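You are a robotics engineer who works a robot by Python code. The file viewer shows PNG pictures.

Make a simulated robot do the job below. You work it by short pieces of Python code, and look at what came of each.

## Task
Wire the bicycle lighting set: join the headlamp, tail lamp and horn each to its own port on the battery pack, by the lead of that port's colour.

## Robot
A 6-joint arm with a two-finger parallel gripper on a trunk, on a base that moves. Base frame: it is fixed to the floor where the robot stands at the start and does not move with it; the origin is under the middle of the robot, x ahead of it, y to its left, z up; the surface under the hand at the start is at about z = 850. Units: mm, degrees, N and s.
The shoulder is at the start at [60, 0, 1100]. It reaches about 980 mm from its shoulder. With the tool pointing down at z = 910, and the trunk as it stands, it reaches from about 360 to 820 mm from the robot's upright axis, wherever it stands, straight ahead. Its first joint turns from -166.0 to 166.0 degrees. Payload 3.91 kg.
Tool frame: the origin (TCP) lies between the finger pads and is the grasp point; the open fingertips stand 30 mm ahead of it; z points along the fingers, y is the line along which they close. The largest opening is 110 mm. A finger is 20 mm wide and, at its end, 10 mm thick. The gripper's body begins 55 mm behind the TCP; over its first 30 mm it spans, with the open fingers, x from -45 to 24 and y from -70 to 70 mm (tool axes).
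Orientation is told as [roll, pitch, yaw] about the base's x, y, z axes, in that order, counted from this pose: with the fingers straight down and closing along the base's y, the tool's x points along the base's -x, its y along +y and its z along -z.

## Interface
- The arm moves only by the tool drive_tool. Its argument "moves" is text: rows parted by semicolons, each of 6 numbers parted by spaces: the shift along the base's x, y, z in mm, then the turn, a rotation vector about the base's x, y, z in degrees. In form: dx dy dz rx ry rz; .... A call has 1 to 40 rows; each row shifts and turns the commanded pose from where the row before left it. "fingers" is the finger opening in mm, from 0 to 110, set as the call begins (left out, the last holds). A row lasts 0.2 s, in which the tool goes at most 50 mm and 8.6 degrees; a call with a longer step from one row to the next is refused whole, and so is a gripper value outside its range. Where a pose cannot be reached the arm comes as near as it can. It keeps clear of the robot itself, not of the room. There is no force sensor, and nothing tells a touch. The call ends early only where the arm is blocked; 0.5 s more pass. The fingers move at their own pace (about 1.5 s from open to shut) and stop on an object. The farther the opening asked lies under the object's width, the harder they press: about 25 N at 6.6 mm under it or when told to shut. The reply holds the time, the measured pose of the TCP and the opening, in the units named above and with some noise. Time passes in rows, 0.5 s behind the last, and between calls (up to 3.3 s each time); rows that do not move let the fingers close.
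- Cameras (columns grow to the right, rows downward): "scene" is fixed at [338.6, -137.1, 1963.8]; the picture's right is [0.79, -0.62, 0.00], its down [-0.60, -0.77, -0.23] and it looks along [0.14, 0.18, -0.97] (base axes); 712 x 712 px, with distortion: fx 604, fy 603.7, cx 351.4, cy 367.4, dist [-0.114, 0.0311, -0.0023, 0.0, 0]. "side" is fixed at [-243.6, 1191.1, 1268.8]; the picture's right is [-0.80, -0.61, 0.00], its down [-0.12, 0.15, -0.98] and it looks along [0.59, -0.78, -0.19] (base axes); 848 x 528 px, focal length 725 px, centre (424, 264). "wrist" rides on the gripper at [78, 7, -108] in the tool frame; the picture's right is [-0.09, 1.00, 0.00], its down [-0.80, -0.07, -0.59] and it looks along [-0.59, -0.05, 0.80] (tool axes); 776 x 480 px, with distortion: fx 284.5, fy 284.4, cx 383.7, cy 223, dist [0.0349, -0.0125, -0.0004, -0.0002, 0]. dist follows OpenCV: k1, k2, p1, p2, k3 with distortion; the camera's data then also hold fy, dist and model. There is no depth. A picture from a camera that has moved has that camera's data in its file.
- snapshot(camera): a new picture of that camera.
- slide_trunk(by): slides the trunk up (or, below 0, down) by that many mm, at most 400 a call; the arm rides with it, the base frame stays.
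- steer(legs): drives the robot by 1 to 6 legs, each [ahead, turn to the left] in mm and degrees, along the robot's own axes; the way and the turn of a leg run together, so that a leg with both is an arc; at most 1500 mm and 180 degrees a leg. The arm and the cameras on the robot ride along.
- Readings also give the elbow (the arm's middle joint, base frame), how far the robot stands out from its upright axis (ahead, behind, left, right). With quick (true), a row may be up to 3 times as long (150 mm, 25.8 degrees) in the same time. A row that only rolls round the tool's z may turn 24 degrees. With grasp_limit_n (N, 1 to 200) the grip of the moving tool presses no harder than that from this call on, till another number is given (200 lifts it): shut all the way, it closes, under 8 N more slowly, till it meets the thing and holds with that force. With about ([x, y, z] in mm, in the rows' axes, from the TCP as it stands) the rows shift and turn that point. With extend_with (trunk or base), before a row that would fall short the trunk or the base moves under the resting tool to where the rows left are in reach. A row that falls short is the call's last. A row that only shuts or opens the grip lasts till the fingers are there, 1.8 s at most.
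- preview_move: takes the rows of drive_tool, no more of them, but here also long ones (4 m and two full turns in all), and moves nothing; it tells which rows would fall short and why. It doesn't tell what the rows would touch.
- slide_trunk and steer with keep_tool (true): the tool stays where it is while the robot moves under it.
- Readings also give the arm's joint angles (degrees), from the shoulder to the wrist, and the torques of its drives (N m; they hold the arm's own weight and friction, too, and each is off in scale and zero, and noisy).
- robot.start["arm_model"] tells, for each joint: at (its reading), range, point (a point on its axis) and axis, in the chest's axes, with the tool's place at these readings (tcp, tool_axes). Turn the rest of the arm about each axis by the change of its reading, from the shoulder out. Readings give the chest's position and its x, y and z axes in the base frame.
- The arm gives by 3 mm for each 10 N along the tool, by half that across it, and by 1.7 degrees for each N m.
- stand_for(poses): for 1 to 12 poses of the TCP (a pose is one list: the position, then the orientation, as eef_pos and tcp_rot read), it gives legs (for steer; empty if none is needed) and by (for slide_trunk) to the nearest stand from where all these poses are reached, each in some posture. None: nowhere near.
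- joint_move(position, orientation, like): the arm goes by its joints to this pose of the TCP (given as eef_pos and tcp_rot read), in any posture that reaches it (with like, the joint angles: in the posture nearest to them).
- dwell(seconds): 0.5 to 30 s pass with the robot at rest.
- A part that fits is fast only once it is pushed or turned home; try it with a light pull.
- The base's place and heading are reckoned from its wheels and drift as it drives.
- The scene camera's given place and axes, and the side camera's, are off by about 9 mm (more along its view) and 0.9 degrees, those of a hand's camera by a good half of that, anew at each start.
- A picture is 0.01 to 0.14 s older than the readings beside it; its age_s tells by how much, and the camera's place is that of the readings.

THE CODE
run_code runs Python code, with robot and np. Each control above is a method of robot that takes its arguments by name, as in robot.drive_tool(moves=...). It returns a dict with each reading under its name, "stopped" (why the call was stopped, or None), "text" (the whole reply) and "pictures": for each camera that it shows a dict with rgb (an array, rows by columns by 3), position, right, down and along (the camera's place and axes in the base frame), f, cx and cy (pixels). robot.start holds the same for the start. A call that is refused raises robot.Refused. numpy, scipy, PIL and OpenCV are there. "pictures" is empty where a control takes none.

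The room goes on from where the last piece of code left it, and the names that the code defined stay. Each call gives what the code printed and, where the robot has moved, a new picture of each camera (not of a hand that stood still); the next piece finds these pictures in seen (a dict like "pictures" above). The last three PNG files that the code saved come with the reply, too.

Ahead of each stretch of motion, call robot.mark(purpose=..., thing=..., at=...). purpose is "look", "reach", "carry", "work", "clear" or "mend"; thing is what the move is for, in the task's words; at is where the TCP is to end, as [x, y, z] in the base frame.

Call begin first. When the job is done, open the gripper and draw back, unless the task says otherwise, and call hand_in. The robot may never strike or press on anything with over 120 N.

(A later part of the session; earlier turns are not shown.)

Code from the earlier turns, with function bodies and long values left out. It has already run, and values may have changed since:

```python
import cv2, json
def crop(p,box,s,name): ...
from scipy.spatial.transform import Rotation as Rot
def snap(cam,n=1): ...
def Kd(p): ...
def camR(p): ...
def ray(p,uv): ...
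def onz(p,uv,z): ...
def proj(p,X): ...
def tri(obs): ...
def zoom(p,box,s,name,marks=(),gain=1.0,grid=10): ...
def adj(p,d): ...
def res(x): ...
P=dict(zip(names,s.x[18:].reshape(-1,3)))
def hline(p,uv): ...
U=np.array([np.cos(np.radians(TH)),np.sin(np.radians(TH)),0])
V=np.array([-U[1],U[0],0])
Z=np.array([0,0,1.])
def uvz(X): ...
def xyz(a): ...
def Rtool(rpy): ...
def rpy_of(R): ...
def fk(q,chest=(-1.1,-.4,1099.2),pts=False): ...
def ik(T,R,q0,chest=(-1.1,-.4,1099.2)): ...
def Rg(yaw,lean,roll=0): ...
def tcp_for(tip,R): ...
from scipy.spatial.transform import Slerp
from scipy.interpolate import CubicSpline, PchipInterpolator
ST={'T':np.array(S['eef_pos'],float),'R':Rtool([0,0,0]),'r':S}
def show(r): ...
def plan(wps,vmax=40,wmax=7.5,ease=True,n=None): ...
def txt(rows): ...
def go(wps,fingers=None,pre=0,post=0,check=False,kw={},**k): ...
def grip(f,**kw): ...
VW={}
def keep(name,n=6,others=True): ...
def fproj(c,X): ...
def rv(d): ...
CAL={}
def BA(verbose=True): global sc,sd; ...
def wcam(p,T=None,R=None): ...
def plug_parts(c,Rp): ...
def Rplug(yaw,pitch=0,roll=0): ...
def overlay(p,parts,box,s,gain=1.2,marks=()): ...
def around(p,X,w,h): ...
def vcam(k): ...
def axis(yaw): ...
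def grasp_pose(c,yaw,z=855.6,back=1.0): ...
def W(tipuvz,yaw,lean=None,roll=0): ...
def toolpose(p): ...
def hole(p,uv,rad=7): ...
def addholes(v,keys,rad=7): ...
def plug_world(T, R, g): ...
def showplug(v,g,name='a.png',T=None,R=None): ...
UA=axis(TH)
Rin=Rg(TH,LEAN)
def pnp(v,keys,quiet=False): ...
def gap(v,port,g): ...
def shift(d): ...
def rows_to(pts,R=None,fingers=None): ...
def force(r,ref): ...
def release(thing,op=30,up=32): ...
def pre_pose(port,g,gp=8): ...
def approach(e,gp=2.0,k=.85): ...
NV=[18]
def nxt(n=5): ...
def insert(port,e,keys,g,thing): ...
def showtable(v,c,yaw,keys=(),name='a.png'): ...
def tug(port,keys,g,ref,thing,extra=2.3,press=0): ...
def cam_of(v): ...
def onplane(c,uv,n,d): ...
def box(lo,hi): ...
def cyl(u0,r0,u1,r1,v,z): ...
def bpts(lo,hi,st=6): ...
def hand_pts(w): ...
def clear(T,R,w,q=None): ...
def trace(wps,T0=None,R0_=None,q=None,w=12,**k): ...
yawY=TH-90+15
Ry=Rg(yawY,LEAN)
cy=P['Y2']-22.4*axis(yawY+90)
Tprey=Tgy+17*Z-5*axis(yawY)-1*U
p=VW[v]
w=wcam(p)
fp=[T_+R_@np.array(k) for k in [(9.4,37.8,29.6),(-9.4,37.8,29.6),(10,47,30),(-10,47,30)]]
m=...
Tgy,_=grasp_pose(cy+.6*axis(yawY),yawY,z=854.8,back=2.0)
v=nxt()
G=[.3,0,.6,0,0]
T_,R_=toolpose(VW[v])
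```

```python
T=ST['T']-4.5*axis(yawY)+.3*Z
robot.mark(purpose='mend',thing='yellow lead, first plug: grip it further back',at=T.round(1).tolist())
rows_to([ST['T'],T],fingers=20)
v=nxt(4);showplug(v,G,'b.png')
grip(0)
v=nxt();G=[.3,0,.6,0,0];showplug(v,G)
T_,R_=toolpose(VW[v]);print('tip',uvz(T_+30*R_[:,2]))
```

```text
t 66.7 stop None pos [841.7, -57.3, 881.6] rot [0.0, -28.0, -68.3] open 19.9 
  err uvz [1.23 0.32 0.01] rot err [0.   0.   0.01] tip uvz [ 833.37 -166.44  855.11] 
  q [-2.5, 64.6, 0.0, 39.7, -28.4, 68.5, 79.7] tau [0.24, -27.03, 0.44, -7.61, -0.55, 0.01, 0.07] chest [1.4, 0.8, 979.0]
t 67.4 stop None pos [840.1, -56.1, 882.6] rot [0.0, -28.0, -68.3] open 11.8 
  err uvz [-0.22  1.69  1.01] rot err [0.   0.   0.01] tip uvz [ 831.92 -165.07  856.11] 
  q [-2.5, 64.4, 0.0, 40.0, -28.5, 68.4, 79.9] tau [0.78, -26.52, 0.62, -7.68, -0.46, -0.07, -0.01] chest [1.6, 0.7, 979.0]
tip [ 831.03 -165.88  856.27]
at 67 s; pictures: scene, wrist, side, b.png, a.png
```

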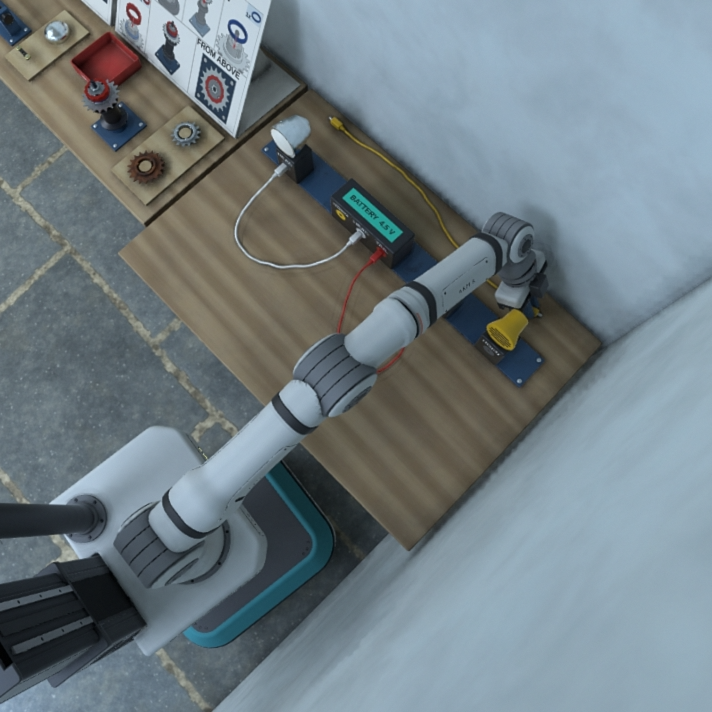

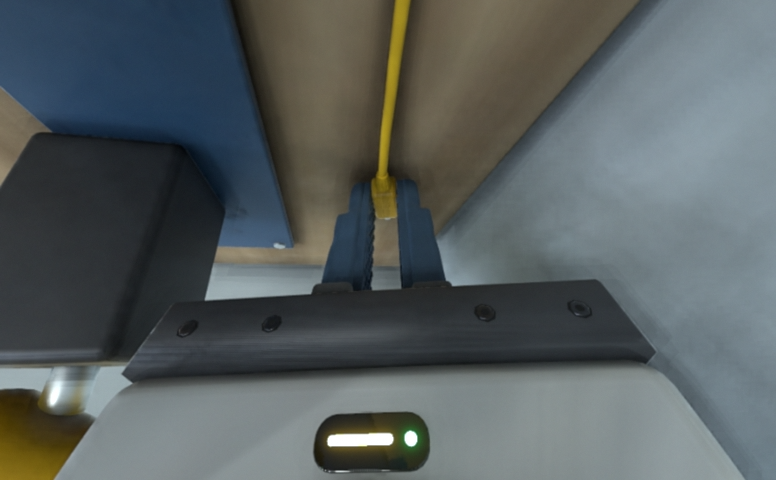

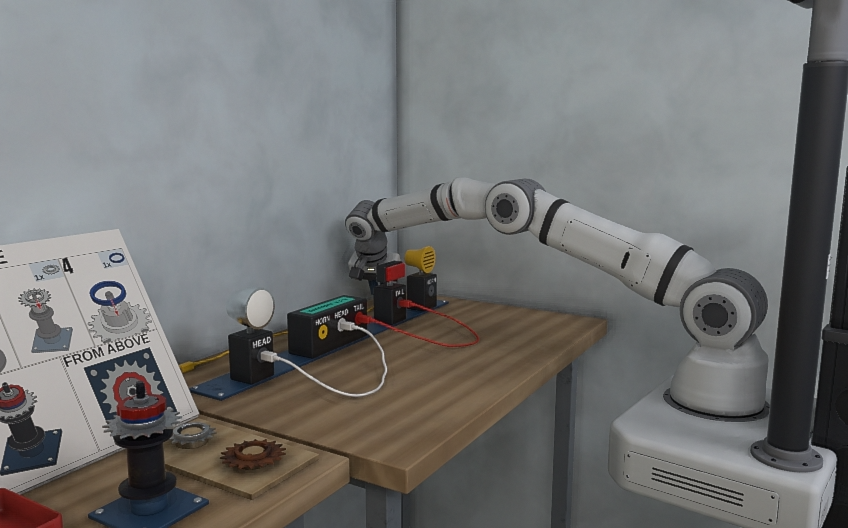

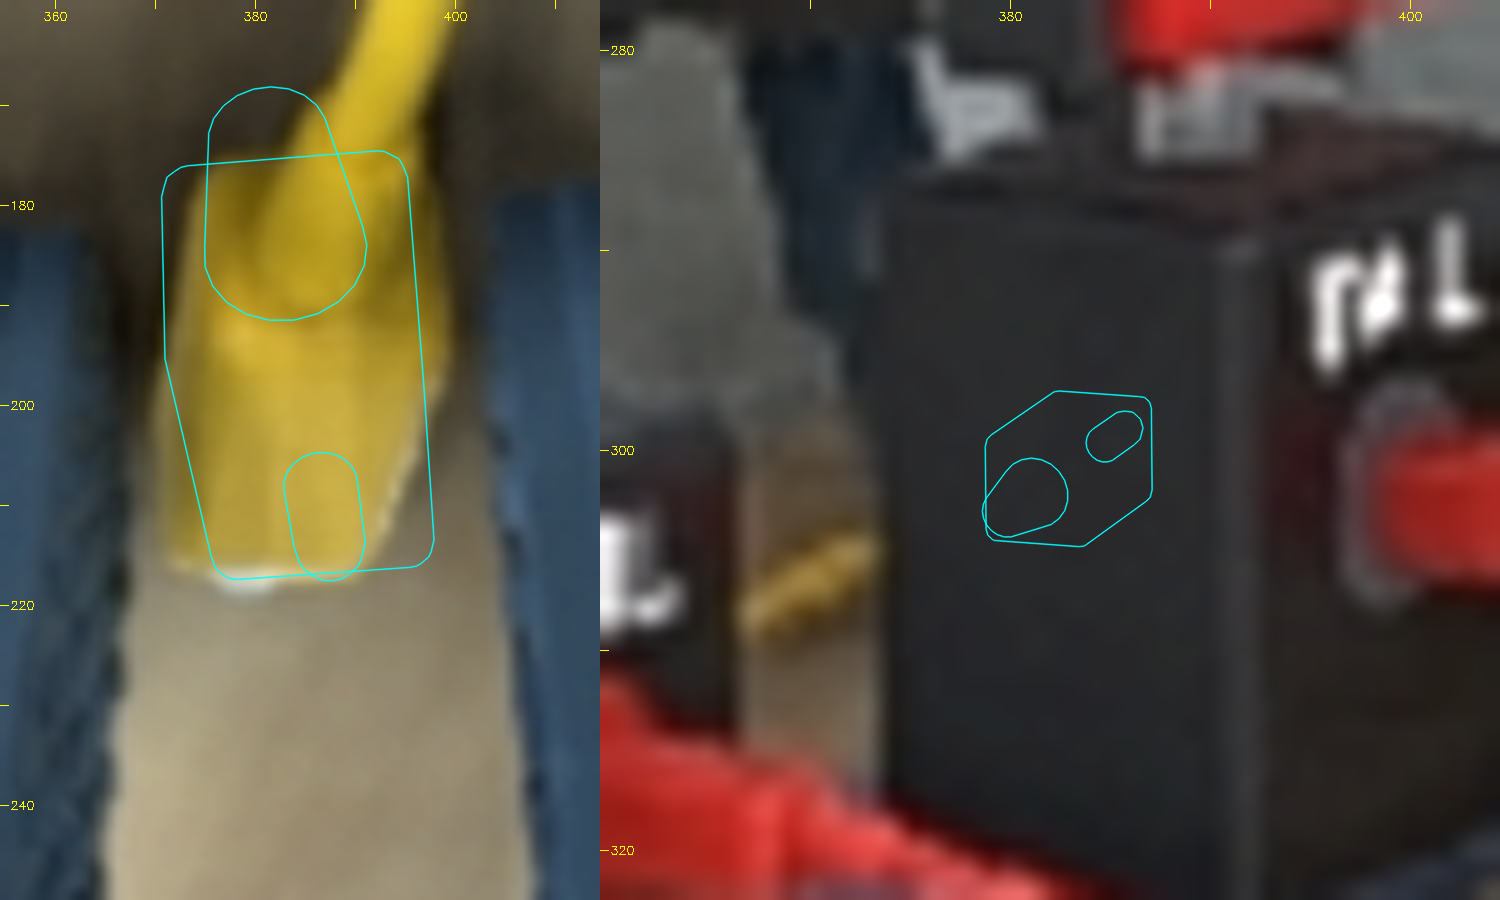

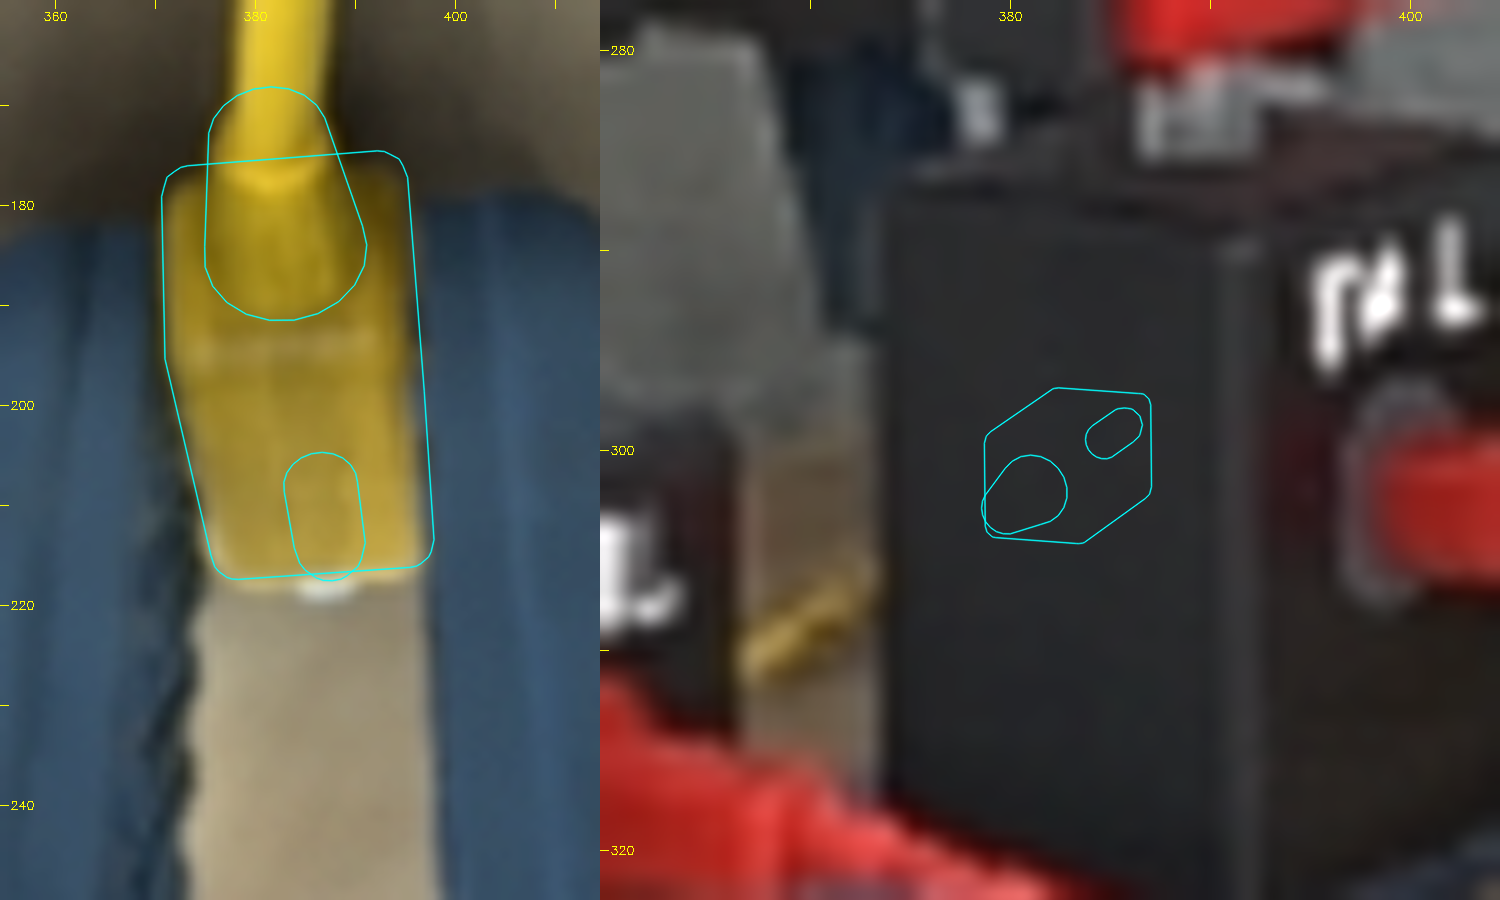

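```python
G=[1.7,0,.6,0,0]
wpL=[(ST['T']-105*Ry[:,2]-2*U,Ry),W((808,-55,1060),-57,36),W((802,50,1245),-27,62),W((798,130,1420),2,88),W((792,160,1550),14,102)]
q=trace(wpL,w=12,vmax=42)
go(wpL,check=True,vmax=42)
Tp,_=pre_pose('dY',G,9)
wpD=[W((640,180,1555),20,84),W((500,205,1480),22,60),W((480,170,1330),12,46),W((490,50,1170),-4,38),W((540,-90,1020),-8,32),W((615,-156,925),3,28),(Tp-16*UA,Rin),(Tp,Rin)]
print();q=trace(wpD,*wpL[-1],q,w=12,vmax=36)
```

```text
[ 832. -167.  855.] [ -2.  64.  40. -29.  68.  80.] 0.0 body/horn2 7 body/wall 8 body/hornbox 20
[ 829. -159.  871.] [ -3.  63.  41. -28.  69.  80.] 0.0 body/horn2 6 body/wall 11 body/hornbox 22
[ 824. -144.  902.] [ -4.  60.  42. -28.  71.  80.] 0.0 body/horn2 5 body/wall 16 wrist/wall 31
[ 819. -125.  938.] [ -6.  57.  41. -28.  75.  80.] 0.0 body/wall 22 body/tail 34 wrist/wall 36
[ 815. -105.  973.] [ -8.  54.  43. -29.  76.  79.] 0.0 body/wall 28 wrist/wall 47 fing/horn2 47
[ 812.  -85. 1009.] [-10.  51.  44. -32.  76.  77.] 0.0 body/wall 34 fing/wall 59 wrist/wall 60
[ 809.  -64. 1044.] [-12.  48.  45. -34.  76.  75.] 0.0 body/wall 41 fing/wall 61 prot/wall 66
[ 807.  -44. 1079.] [-14.  44.  48. -37.  74.  74.] 0.0 body/wall 50 fing/wall 63 prot/wall 75
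[ 806.  -24. 1113.] [-16.  40.  52. -41.  71.  73.] 0.0 body/wall 61 fing/wall 65 prot/wall 85
[ 805.   -4. 1148.] [-18.  37.  55. -45.  67.  72.] 0.0 fing/wall 67 body/wall 73 prot/wall 97
[ 804.   16. 1181.] [-20.  34.  58. -48.  63.  71.] 0.0 fing/wall 69 body/wall 85 prot/wall 108
[ 803.   35. 1215.] [-22.  31.  60. -52.  60.  70.] 0.0 fing/wall 71 body/wall 97 prot/wall 119
[ 802.   52. 1249.] [-23.  28.  61. -55.  55.  68.] 0.0 fing/wall 73 body/wall 109 prot/wall 131
[ 802.   68. 1281.] [-24.  25.  63. -58.  50.  68.] 0.0 fing/wall 75 body/wall 122 prot/wall 143
[ 801.   84. 1312.] [-25.  23.  65. -61.  44.  69.] 0.0 fing/wall 77 body/wall 134 prot/wall 155
[ 801.  100. 1344.] [-25.  21.  66. -64.  38.  69.] 0.0 fing/wall 80 body/wall 145 prot/wall 166
[ 800.  114. 1377.] [-24.  20.  66. -67.  31.  69.] 0.0 fing/wall 83 body/wall 156 prot/wall 176
[ 798.  127. 1412.] [-24.  19.  65. -68.  25.  68.] 0.0 fing/wall 86 body/wall 166 prot/wall 185
[ 797.  139. 1450.] [-23.  19.  62. -68.  20.  66.] 0.0 fing/wall 89 body/wall 173 prot/wall 192
[ 795.  149. 1492.] [-23.  20.  57. -62.  16.  60.] 0.0 fing/wall 90 body/wall 172 prot/wall 195
[ 793.  156. 1530.] [-22.  21.  51. -51.  13.  49.] 0.0 fing/wall 91 body/wall 168 prot/wall 195
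[ 792.  160. 1550.] [-22.  23.  46. -41.  12.  39.] 0.0 fing/wall 91 body/wall 166 prot/wall 195
21 every row is in reach

[ 792.  160. 1550.] [-22.  23.  46. -41.  12.  39.] 0.0 fing/wall 91 body/wall 166 prot/wall 195
[ 776.  162. 1553.] [-22.  20.  48. -34.  13.  32.] 0.0 fing/wall 107 body/wall 183 prot/wall 211
[ 745.  166. 1557.] [-23.  16.  52. -25.  17.  23.] 0.0 fing/wall 138 body/wall 214 prot/wall 240
[ 709.  171. 1558.] [-24.  11.  55. -19.  23.  17.] 0.0 fing/wall 174 body/wall 250 prot/wall 274
[ 675.  175. 1557.] [-26.   7.  57. -15.  28.  13.] 0.0 fing/wall 209 body/wall 284 fore/side 291
[ 640.  180. 1555.] [-27.   4.  59. -13.  34.  11.] 0.0 fing/wall 242 fore/side 285 body/wall 314
[ 602.  186. 1547.] [-30.   1.  60. -14.  42.  12.] 0.0 fing/wall 279 fore/side 279 body/wall 348
[ 561.  193. 1531.] [-34.  -3.  63. -16.  49.  14.] 0.0 fore/side 270 fing/wall 319 body/wall 384
[ 525.  200. 1510.] [-37.  -6.  65. -18.  55.  17.] 0.0 fore/side 261 fing/wall 354 wrist/side 402
[ 503.  205. 1486.] [-39.  -7.  67. -18.  61.  17.] 0.0 fore/side 255 fing/wall 375 wrist/side 407
[ 496.  203. 1460.] [-40.  -8.  70. -19.  63.  20.] 0.0 fore/side 252 fing/wall 382 wrist/side 413
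[ 490.  197. 1424.] [-41. -10.  76. -21.  63.  24.] 0.0 fore/side 245 fing/wall 388 wrist/side 416
[ 485.  187. 1384.] [-41. -12.  83. -22.  62.  27.] 0.0 fore/side 238 fing/wall 393 wrist/side 415
[ 481.  175. 1345.] [-40. -13.  89. -22.  62.  30.] 0.0 fore/side 233 fing/wall 397 wrist/side 412
[ 479.  162. 1312.] [-39. -14.  94. -23.  60.  32.] 0.0 fore/side 230 fing/wall 399 wrist/side 408
[ 480.  144. 1281.] [-36. -15.  99. -23.  58.  35.] 0.0 fore/side 228 fing/tail 394 fing/lamp 394
[ 481.  121. 1251.] [-33. -16. 104. -23.  56.  36.] 0.0 fore/side 229 fing/tail 365 fing/batt 381
[ 484.   97. 1223.] [-30. -17. 108. -22.  53.  36.] 0.0 fore/side 232 fing/tail 337 fing/batt 356
[ 487.   71. 1195.] [-26. -16. 112. -22.  51.  36.] 0.0 fore/side 237 fing/tail 309 fing/batt 332
[ 490.   48. 1167.] [-22. -16. 115. -21.  48.  36.] 0.0 fore/side 243 fing/tail 284 fing/batt 309
[ 495.   24. 1140.] [-18. -15. 118. -19.  44.  32.] 0.0 fore/side 250 fing/tail 260 fing/horn1 283
[ 502.   -1. 1115.] [-13. -14. 121. -17.  40.  28.] 0.0 fing/tail 236 fing/horn1 254 fore/side 256
[ 510.  -26. 1089.] [ -8. -11. 122. -14.  36.  23.] 0.0 fing/tail 214 fing/horn1 226 fing/tailbox 239
[ 519.  -51. 1064.] [ -4.  -8. 123. -11.  32.  19.] 0.0 fing/tail 193 fing/horn1 199 fing/tailbox 215
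[ 530.  -74. 1039.] [ -1.  -5. 123.  -9.  29.  14.] 0.0 fing/tail 172 fing/horn1 176 fing/tailbox 191
[ 543.  -94. 1015.] [  3.  -1. 123.  -6.  26.   9.] 0.0 fing/tail 154 fing/horn1 154 fing/tailbox 168
[ 558. -115.  990.] [  6.   4. 121.   2.  24.  -3.] 0.0 fing/horn1 134 fing/tail 139 fing/hornbox 145
[ 577. -135.  965.] [  9.   9. 119.   9.  23. -15.] 0.0 fing/horn1 112 fing/hornbox 115 fing/tail 129
[ 599. -150.  941.] [ 11.  15. 115.  15.  22. -24.] 0.0 fing/hornbox 88 fing/horn1 91 body/side 116
[ 623. -158.  917.] [ 11.  20. 112.  19.  22. -31.] 0.0 fing/hornbox 64 fing/horn1 70 prot/horn1 89
[ 647. -161.  900.] [ 12.  25. 108.  22.  23. -37.] 0.0 fing/hornbox 40 fing/horn1 56 prot/horn1 62
[ 663. -161.  900.] [ 11.  26. 105.  21.  24. -35.] 0.0 fing/hornbox 24 fing/horn1 42 prot/horn1 46
at 67 s; pictures: scene, wrist, side
```

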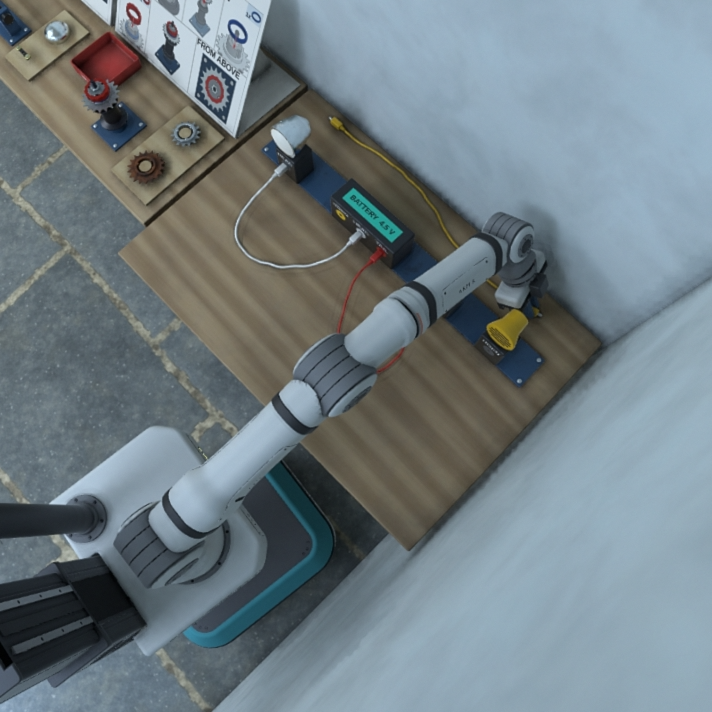

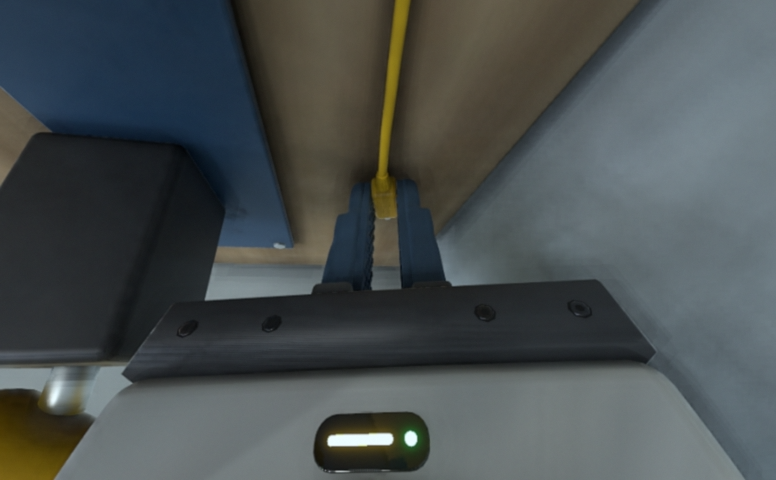

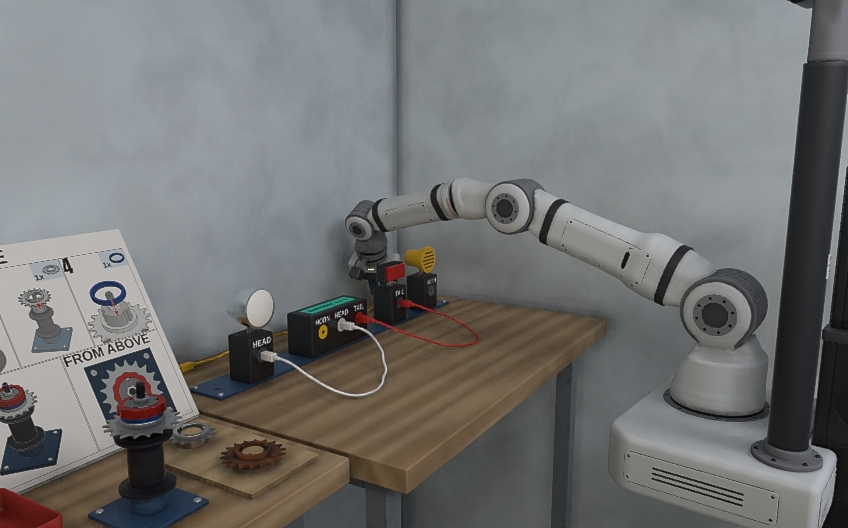

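```python
def plan(wps,vmax=40,wmax=7.5,ease=True,n=None):
    Ts=np.array([ST['T']]+[w[0] for w in wps]);Rr=Rot.from_matrix([ST['R']]+[w[1] for w in wps])
    d=np.maximum(np.linalg.norm(np.diff(Ts,axis=0),axis=1)/np.array(vmax,float),np.degrees((Rr[1:]*Rr[:-1].inv()).magnitude())/wmax)
    s=np.r_[0,np.cumsum(np.maximum(d,1e-3))]
    fT=PchipInterpolator(s,Ts) if len(wps)>1 else (lambda t:Ts[0]+np.outer(t/s[-1],Ts[1]-Ts[0]))
    fR=Slerp(s,Rr)
    N=n or max(1,int(np.ceil(s[-1]+(1.2 if ease else 0))))
    while True:
        w=np.ones(N)
        if ease and N>=3: w[0]=w[-1]=.45
        if ease and N>=6: w[1]=w[-2]=.85
        t=np.clip(np.r_[0,np.cumsum(w)]/w.sum()*s[-1],0,s[-1])
        PT=fT(t);PR=fR(t)
        rows=np.c_[np.diff(PT,axis=0),np.degrees((PR[1:]*PR[:-1].inv()).as_rotvec())]
        if np.linalg.norm(rows[:,:3],axis=1).max()<49.5 and np.linalg.norm(rows[:,3:],axis=1).max()<8.5: break
        N+=1
    return rows,PT,PR
wpL=[(ST['T']-100*Ry[:,2]+6*U+12*V,Ry),W((810,-45,1060),-57,36),W((804,60,1245),-27,62),W((800,140,1400),2,86),W((797,162,1470),10,94),W((792,168,1560),16,102)]
vm=[34,44,44,36,16,28]
rows,PT,PR=plan(wpL,vmax=vm);print(len(rows),[clear(T,R,12) for T,R in zip(PT[:5],PR.as_matrix())])
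robot.mark(purpose='carry',thing='yellow lead: lift it over the rail',at=wpL[-1][0].round(1).tolist())
go(wpL,vmax=vm)
v=nxt(1)
zoom(VW[v]['sd'],(200,120,440,400),4,'a.png',gain=1.3)
```

```text
25 ['body/horn2 7 body/wall 8 body/hornbox 20', 'body/wall 8 body/horn2 9 body/hornbox 23', 'body/wall 9 body/horn2 12 body/tail 33', 'body/wall 12 body/horn2 26 body/tail 33', 'body/wall 16 body/tail 41 prot/wall 43']
t 72.9 stop None pos [738.8, 247.4, 1556.7] rot [180.0, -77.7, -163.9] open 11.9 
  err uvz [-0.87 -1.58  2.94] rot err [ 0.08 -0.29  0.1 ] tip uvz [ 791.09  166.46 1563.09] 
  q [-21.6, 24.4, 0.0, 41.7, -24.8, 12.8, 23.1] tau [-0.05, -17.22, 0.68, -7.42, -0.21, -1.02, 0.03] chest [1.4, 0.6, 979.0]
at 73 s; pictures: scene, wrist, side, a.png
```

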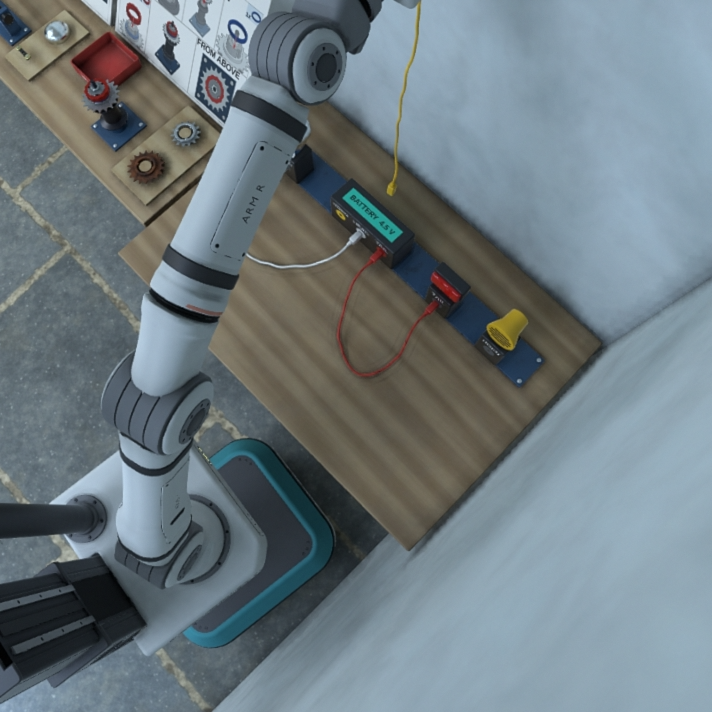

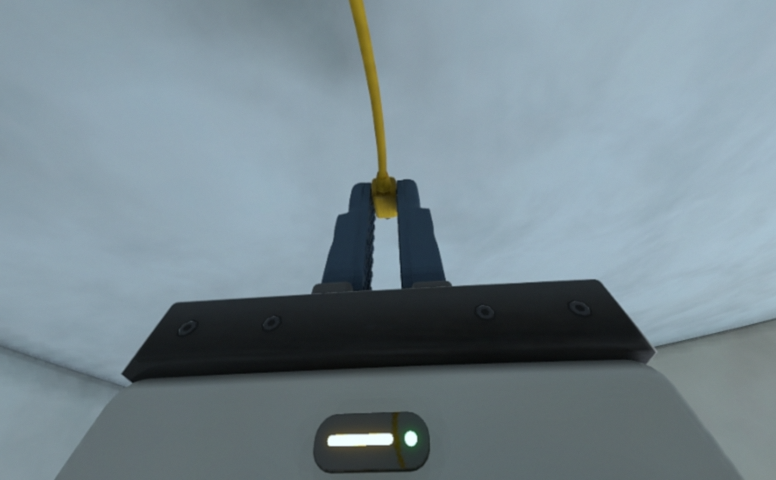

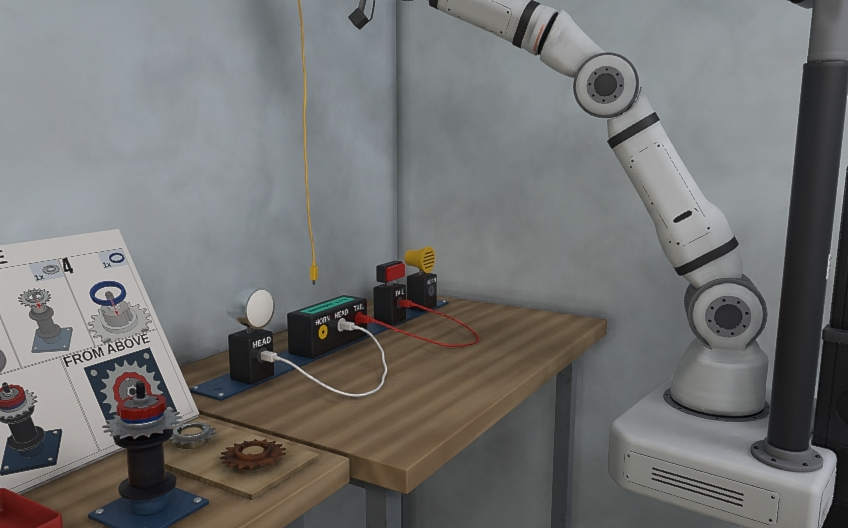

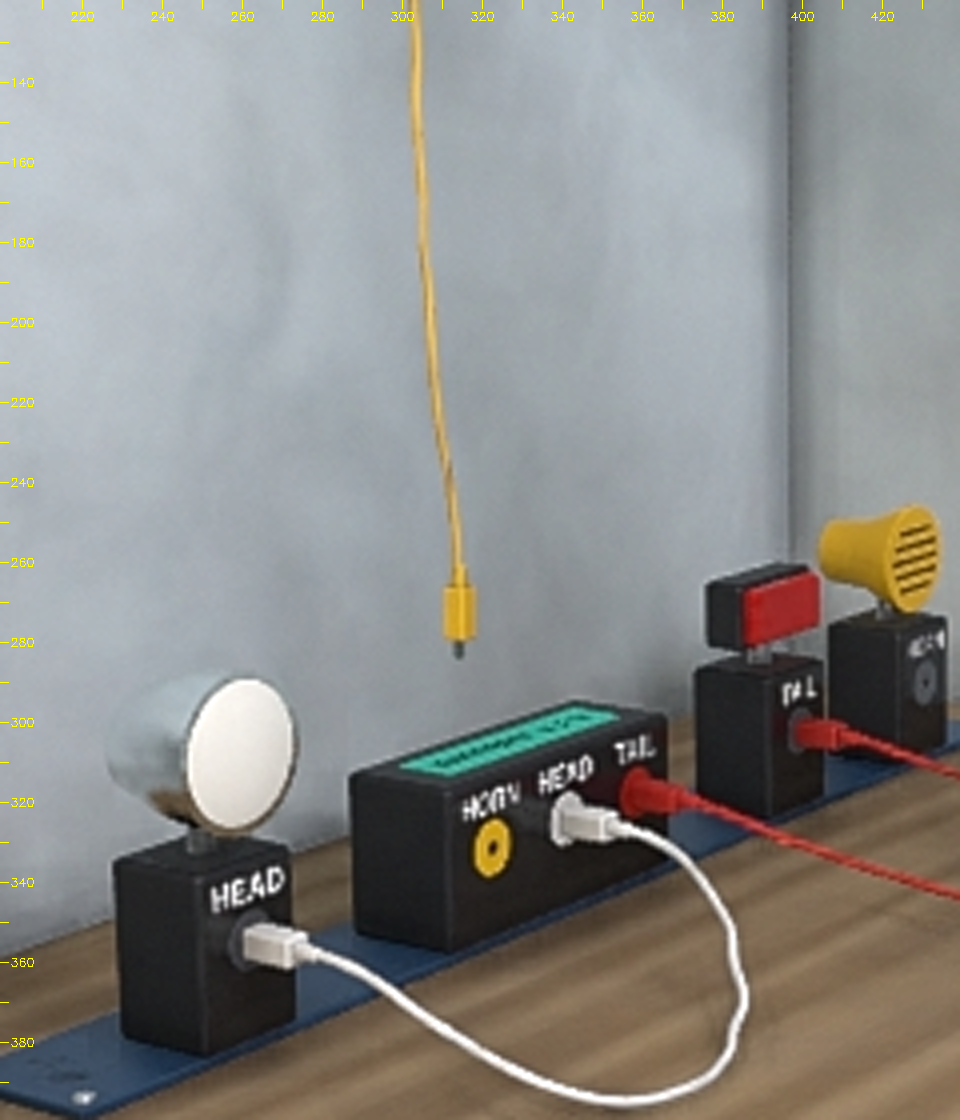

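```python
s_=adj(VW[v]['sc'],CAL['x'][:6]);d_=adj(VW[v]['sd'],CAL['x'][6:12])
print('hanging plug',uvz(tri([(s_,(392,188)),(d_,(314,272))])[0]))
print('white',[uvz(onz(s_,u,856)).round() for u in [(320,263),(290,268),(260,266),(240,253),(236,235)]])
print('red',[uvz(onz(s_,u,856)).round() for u in [(340,325),(343,355),(360,376),(385,370)]])
wpD=[W((655,190,1556),19,86),W((520,218,1520),21,66),W((482,226,1468),19,58)]
rows,PT,PR=plan(wpD,n=14);print(len(rows),np.linalg.norm(rows[:,:3],axis=1).round())
robot.mark(purpose='carry',thing='yellow lead: bring it in front of the rail',at=wpD[-1][0].round(1).tolist())
go(wpD,n=14)
v=nxt(1)
```

```text
hanging plug [765.53 161.21 991.18]
white [array([608., 194., 856.]), array([559., 228., 856.]), array([520., 274., 856.]), array([510., 323., 856.]), array([531., 358., 856.])]
red [array([546.,  75., 856.]), array([508.,  29., 856.]), array([502., -23., 856.]), array([544., -48., 856.])]
14 [12. 23. 27. 27. 27. 27. 28. 29. 28. 27. 24. 24. 25. 13.]
t 76.9 stop None pos [428.5, 269.5, 1483.1] rot [0.0, -58.1, 19.1] open 11.8 
  err uvz [-0.74 -1.6  -0.8 ] rot err [ 0.03 -0.09  0.1 ] tip uvz [ 481.28  224.45 1467.25] 
  q [-46.1, -7.0, 0.0, 68.3, -25.0, 65.8, 25.9] tau [0.57, -5.86, 0.68, -6.91, -0.47, -0.9, 0.0] chest [1.2, 0.7, 979.0]
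at 77 s; pictures: scene, wrist, side
```

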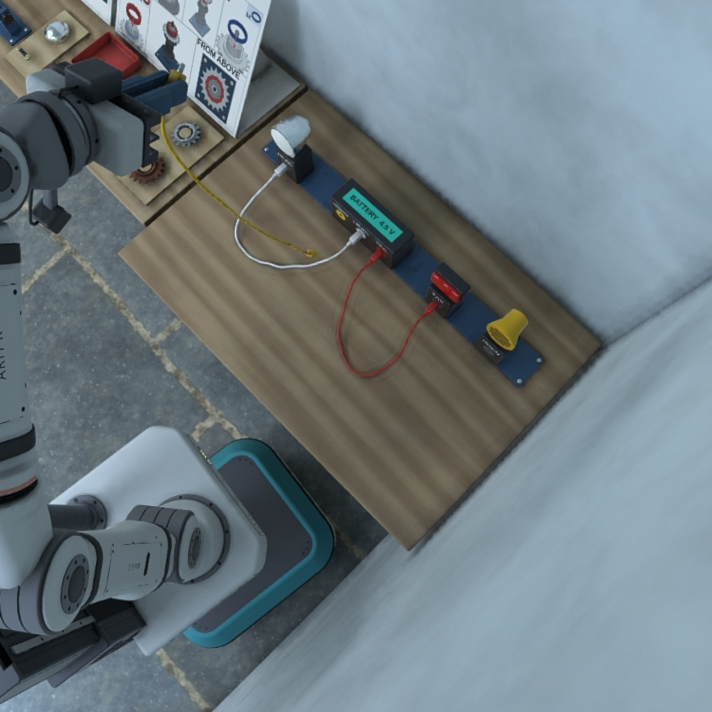

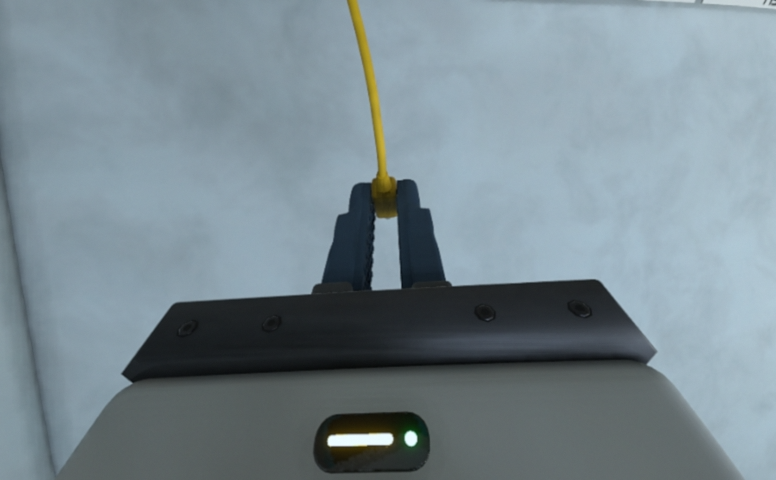

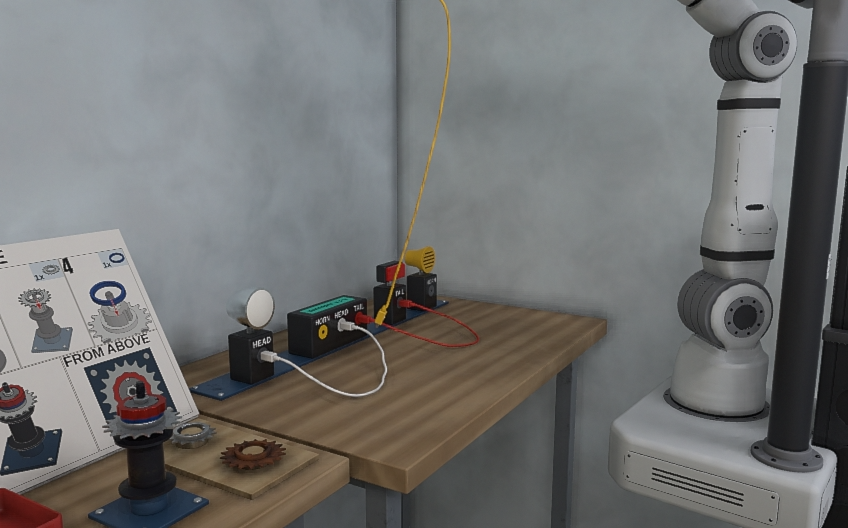

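```python
def yellow_end():
    a=snap('side');b=snap('scene');out=[]
    for p,cam in((a,'sd'),(b,'sc')):
        h=cv2.cvtColor(p['rgb'],cv2.COLOR_RGB2HSV);m=((h[...,0]>18)&(h[...,0]<32)&(h[...,1]>150)&(h[...,2]>70)).astype(np.float32)
        if cam=='sd': m[:,:335]=0;m[:280]=0;m[440:]=0
        else:
            m[:225]=0;m[:,400:]=0
        g=cv2.GaussianBlur(m,(0,0),2.5);iy,ix=np.unravel_index(g.argmax(),g.shape);out.append((ix,iy))
    X,er=tri([(adj(a,CAL['x'][6:12]),out[0]),(adj(b,CAL['x'][:6]),out[1])]);return uvz(X).round(),er,out
print(yellow_end())
for i in range(4):
    r=robot.dwell(seconds=0.5);print(r['time_s'],yellow_end())
```

```text
(array([482., 205., 919.]), [1.2, 1.2], [(np.int64(429), np.int64(336)), (np.int64(265), np.int64(291))])
81.7 (array([467., 206., 918.]), [2.2, 2.2], [(np.int64(436), np.int64(338)), (np.int64(259), np.int64(297))])
82.7 (array([458., 208., 917.]), [0.7, 0.7], [(np.int64(441), np.int64(340)), (np.int64(255), np.int64(299))])
83.6 (array([454., 208., 916.]), [1.2, 1.2], [(np.int64(443), np.int64(341)), (np.int64(253), np.int64(301))])
84.5 (array([448., 207., 917.]), [1.2, 1.2], [(np.int64(446), np.int64(341)), (np.int64(251), np.int64(303))])
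at 85 s; pictures: scene, wrist, side
```

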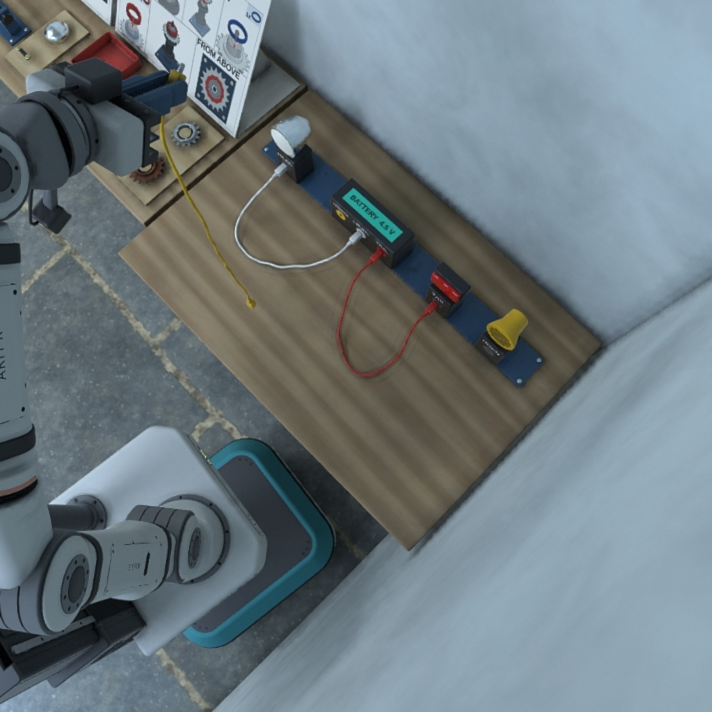

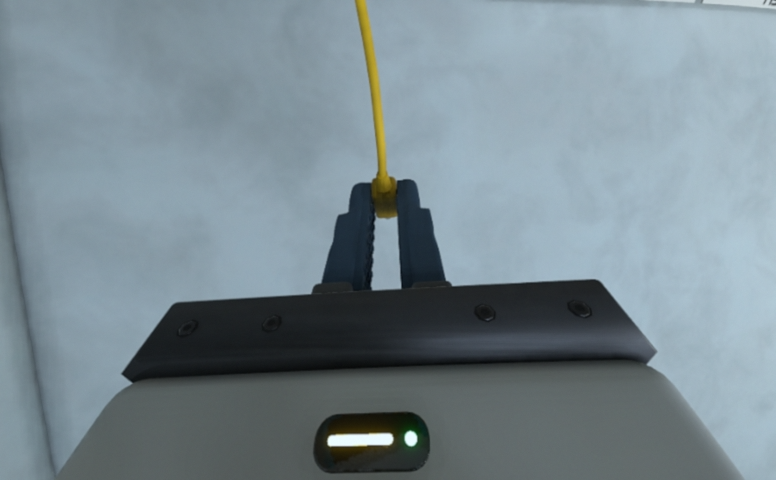

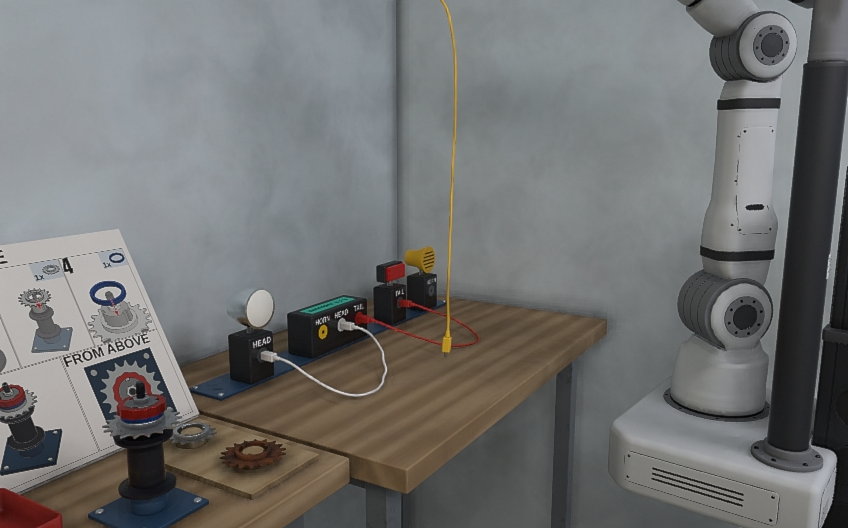

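```python
Tp,_=pre_pose('dY',G,11)
wpD=[W((484,192,1398),8,52),W((492,90,1295),-16,43),W((508,-30,1165),-28,35),W((550,-125,1030),-18,30),W((612,-158,930),0,28),(Tp-16*UA,Rin),(Tp,Rin)]
q=trace(wpD,vmax=[24,30,32,32,30,24,12])
robot.mark(purpose='carry',thing='yellow lead, first plug, to the horn',at=Tp.round(1).tolist())
go(wpD,vmax=[24,30,32,32,30,24,12],post=1)
v=nxt();pnp(v,['dY']);e=gap(v,'dY',G);showplug(v,G)
```

```text
[ 482.  226. 1468.] [-46.  -7.  68. -25.  66.  26.] 0.0 fore/side 256 fing/wall 396 wrist/side 440
[ 482.  223. 1458.] [-47.  -7.  70. -27.  66.  28.] 0.0 fore/side 254 fing/wall 396 wrist/side 442
[ 483.  214. 1438.] [-47.  -8.  73. -29.  67.  32.] 0.0 fore/side 251 fing/wall 396 wrist/side 445
[ 483.  202. 1415.] [-46.  -9.  77. -30.  68.  36.] 0.0 fore/side 247 fing/wall 396 fing/board 444
[ 484.  188. 1392.] [-46.  -9.  80. -32.  68.  40.] 0.0 fore/side 245 fing/wall 396 fing/board 441
[ 486.  169. 1370.] [-44. -10.  83. -33.  69.  44.] 0.0 fore/side 243 fing/wall 393 body/side 437
[ 487.  146. 1347.] [-42. -10.  86. -34.  70.  48.] 0.0 fore/side 242 fing/wall 390 body/side 419
[ 490.  121. 1325.] [-39. -11.  89. -34.  71.  51.] 0.0 fore/side 242 fing/wall 386 body/side 399
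[ 491.   97. 1302.] [-36. -11.  92. -34.  71.  54.] 0.0 fore/side 244 body/side 379 fing/wall 383
[ 494.   74. 1278.] [-33. -11.  96. -33.  70.  55.] 0.0 fore/side 244 body/side 359 fing/tail 370
[ 496.   52. 1255.] [-29. -12.  99. -32.  67.  55.] 0.0 fore/side 245 body/side 338 fing/tail 345
[ 499.   29. 1231.] [-25. -12. 102. -31.  64.  55.] 0.0 fore/side 248 body/side 316 fing/tail 321
[ 501.    7. 1207.] [-22. -12. 105. -30.  62.  54.] 0.0 fore/side 251 body/side 295 fing/tail 298
[ 505.  -15. 1183.] [-18. -11. 108. -29.  59.  54.] 0.0 fore/side 255 body/side 274 fing/tail 277
[ 510.  -35. 1158.] [-14. -10. 110. -27.  56.  53.] 0.0 body/side 254 fing/tail 255 fore/side 259
[ 516.  -56. 1133.] [-10.  -9. 113. -25.  50.  47.] 0.0 body/side 232 fing/tail 233 fing/horn1 234
[ 522.  -76. 1108.] [ -6.  -7. 115. -22.  45.  41.] 0.0 fing/horn1 208 body/side 209 fing/tail 211
[ 530.  -95. 1082.] [ -2.  -5. 116. -19.  41.  35.] 0.0 fing/horn1 183 body/side 188 fing/tail 191
[ 539. -111. 1056.] [  1.  -2. 117. -16.  36.  29.] 0.0 fing/horn1 161 body/side 169 fing/tail 174
[ 550. -125. 1031.] [  4.   1. 118. -13.  33.  24.] 0.0 fing/horn1 141 body/side 154 fing/tail 158
[ 562. -135. 1005.] [  6.   5. 118.  -8.  29.  14.] 0.0 fing/horn1 125 body/side 140 fing/hornbox 144
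[ 577. -145.  979.] [  8.   9. 117.  -1.  25.   2.] 0.0 fing/horn1 110 fing/hornbox 118 body/side 126
[ 593. -153.  954.] [ 10.  13. 115.   6.  23. -10.] 0.0 fing/hornbox 95 fing/horn1 95 body/side 116
[ 610. -158.  932.] [ 11.  17. 113.  13.  23. -21.] 0.0 fing/hornbox 75 fing/horn1 79 prot/horn1 104
[ 628. -160.  911.] [ 11.  21. 111.  18.  22. -30.] 0.0 fing/hornbox 58 fing/horn1 66 prot/horn1 81
[ 645. -161.  900.] [ 12.  24. 108.  23.  23. -37.] 0.0 fing/hornbox 42 fing/horn1 57 fing/rail 63
[ 656. -161.  900.] [ 11.  26. 106.  21.  23. -36.] 0.0 fing/hornbox 31 fing/horn1 48 prot/horn1 53
[ 661. -161.  900.] [ 11.  26. 105.  21.  23. -35.] 0.0 fing/hornbox 26 fing/horn1 43 prot/horn1 48
t 90.4 stop None pos [660.0, -85.2, 925.8] rot [0.0, -27.9, 6.8] open 11.8 
  err uvz [-0.95  1.11 -0.32] rot err [-0.01  0.1   0.11] tip uvz [ 660.03 -159.8   899.29] 
  q [10.7, 26.2, 0.0, 104.9, 20.7, 23.5, -34.7] tau [1.02, -17.08, 0.5, -6.57, 0.23, -0.53, -0.06] chest [1.5, 0.7, 979.0]
pnp ['dY'] corr [ 0.3  -0.07  0.61  0.   -0.02 -0.  ] res [-0.    0.04]
pin tip - hole (in, left, up) [-11.87   1.72   0.85] axis yaw,pitch [ 0.18 -0.01] tool-cmd [-0.87  1.62  0.86]
at 90 s; pictures: scene, wrist, side, a.png
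```

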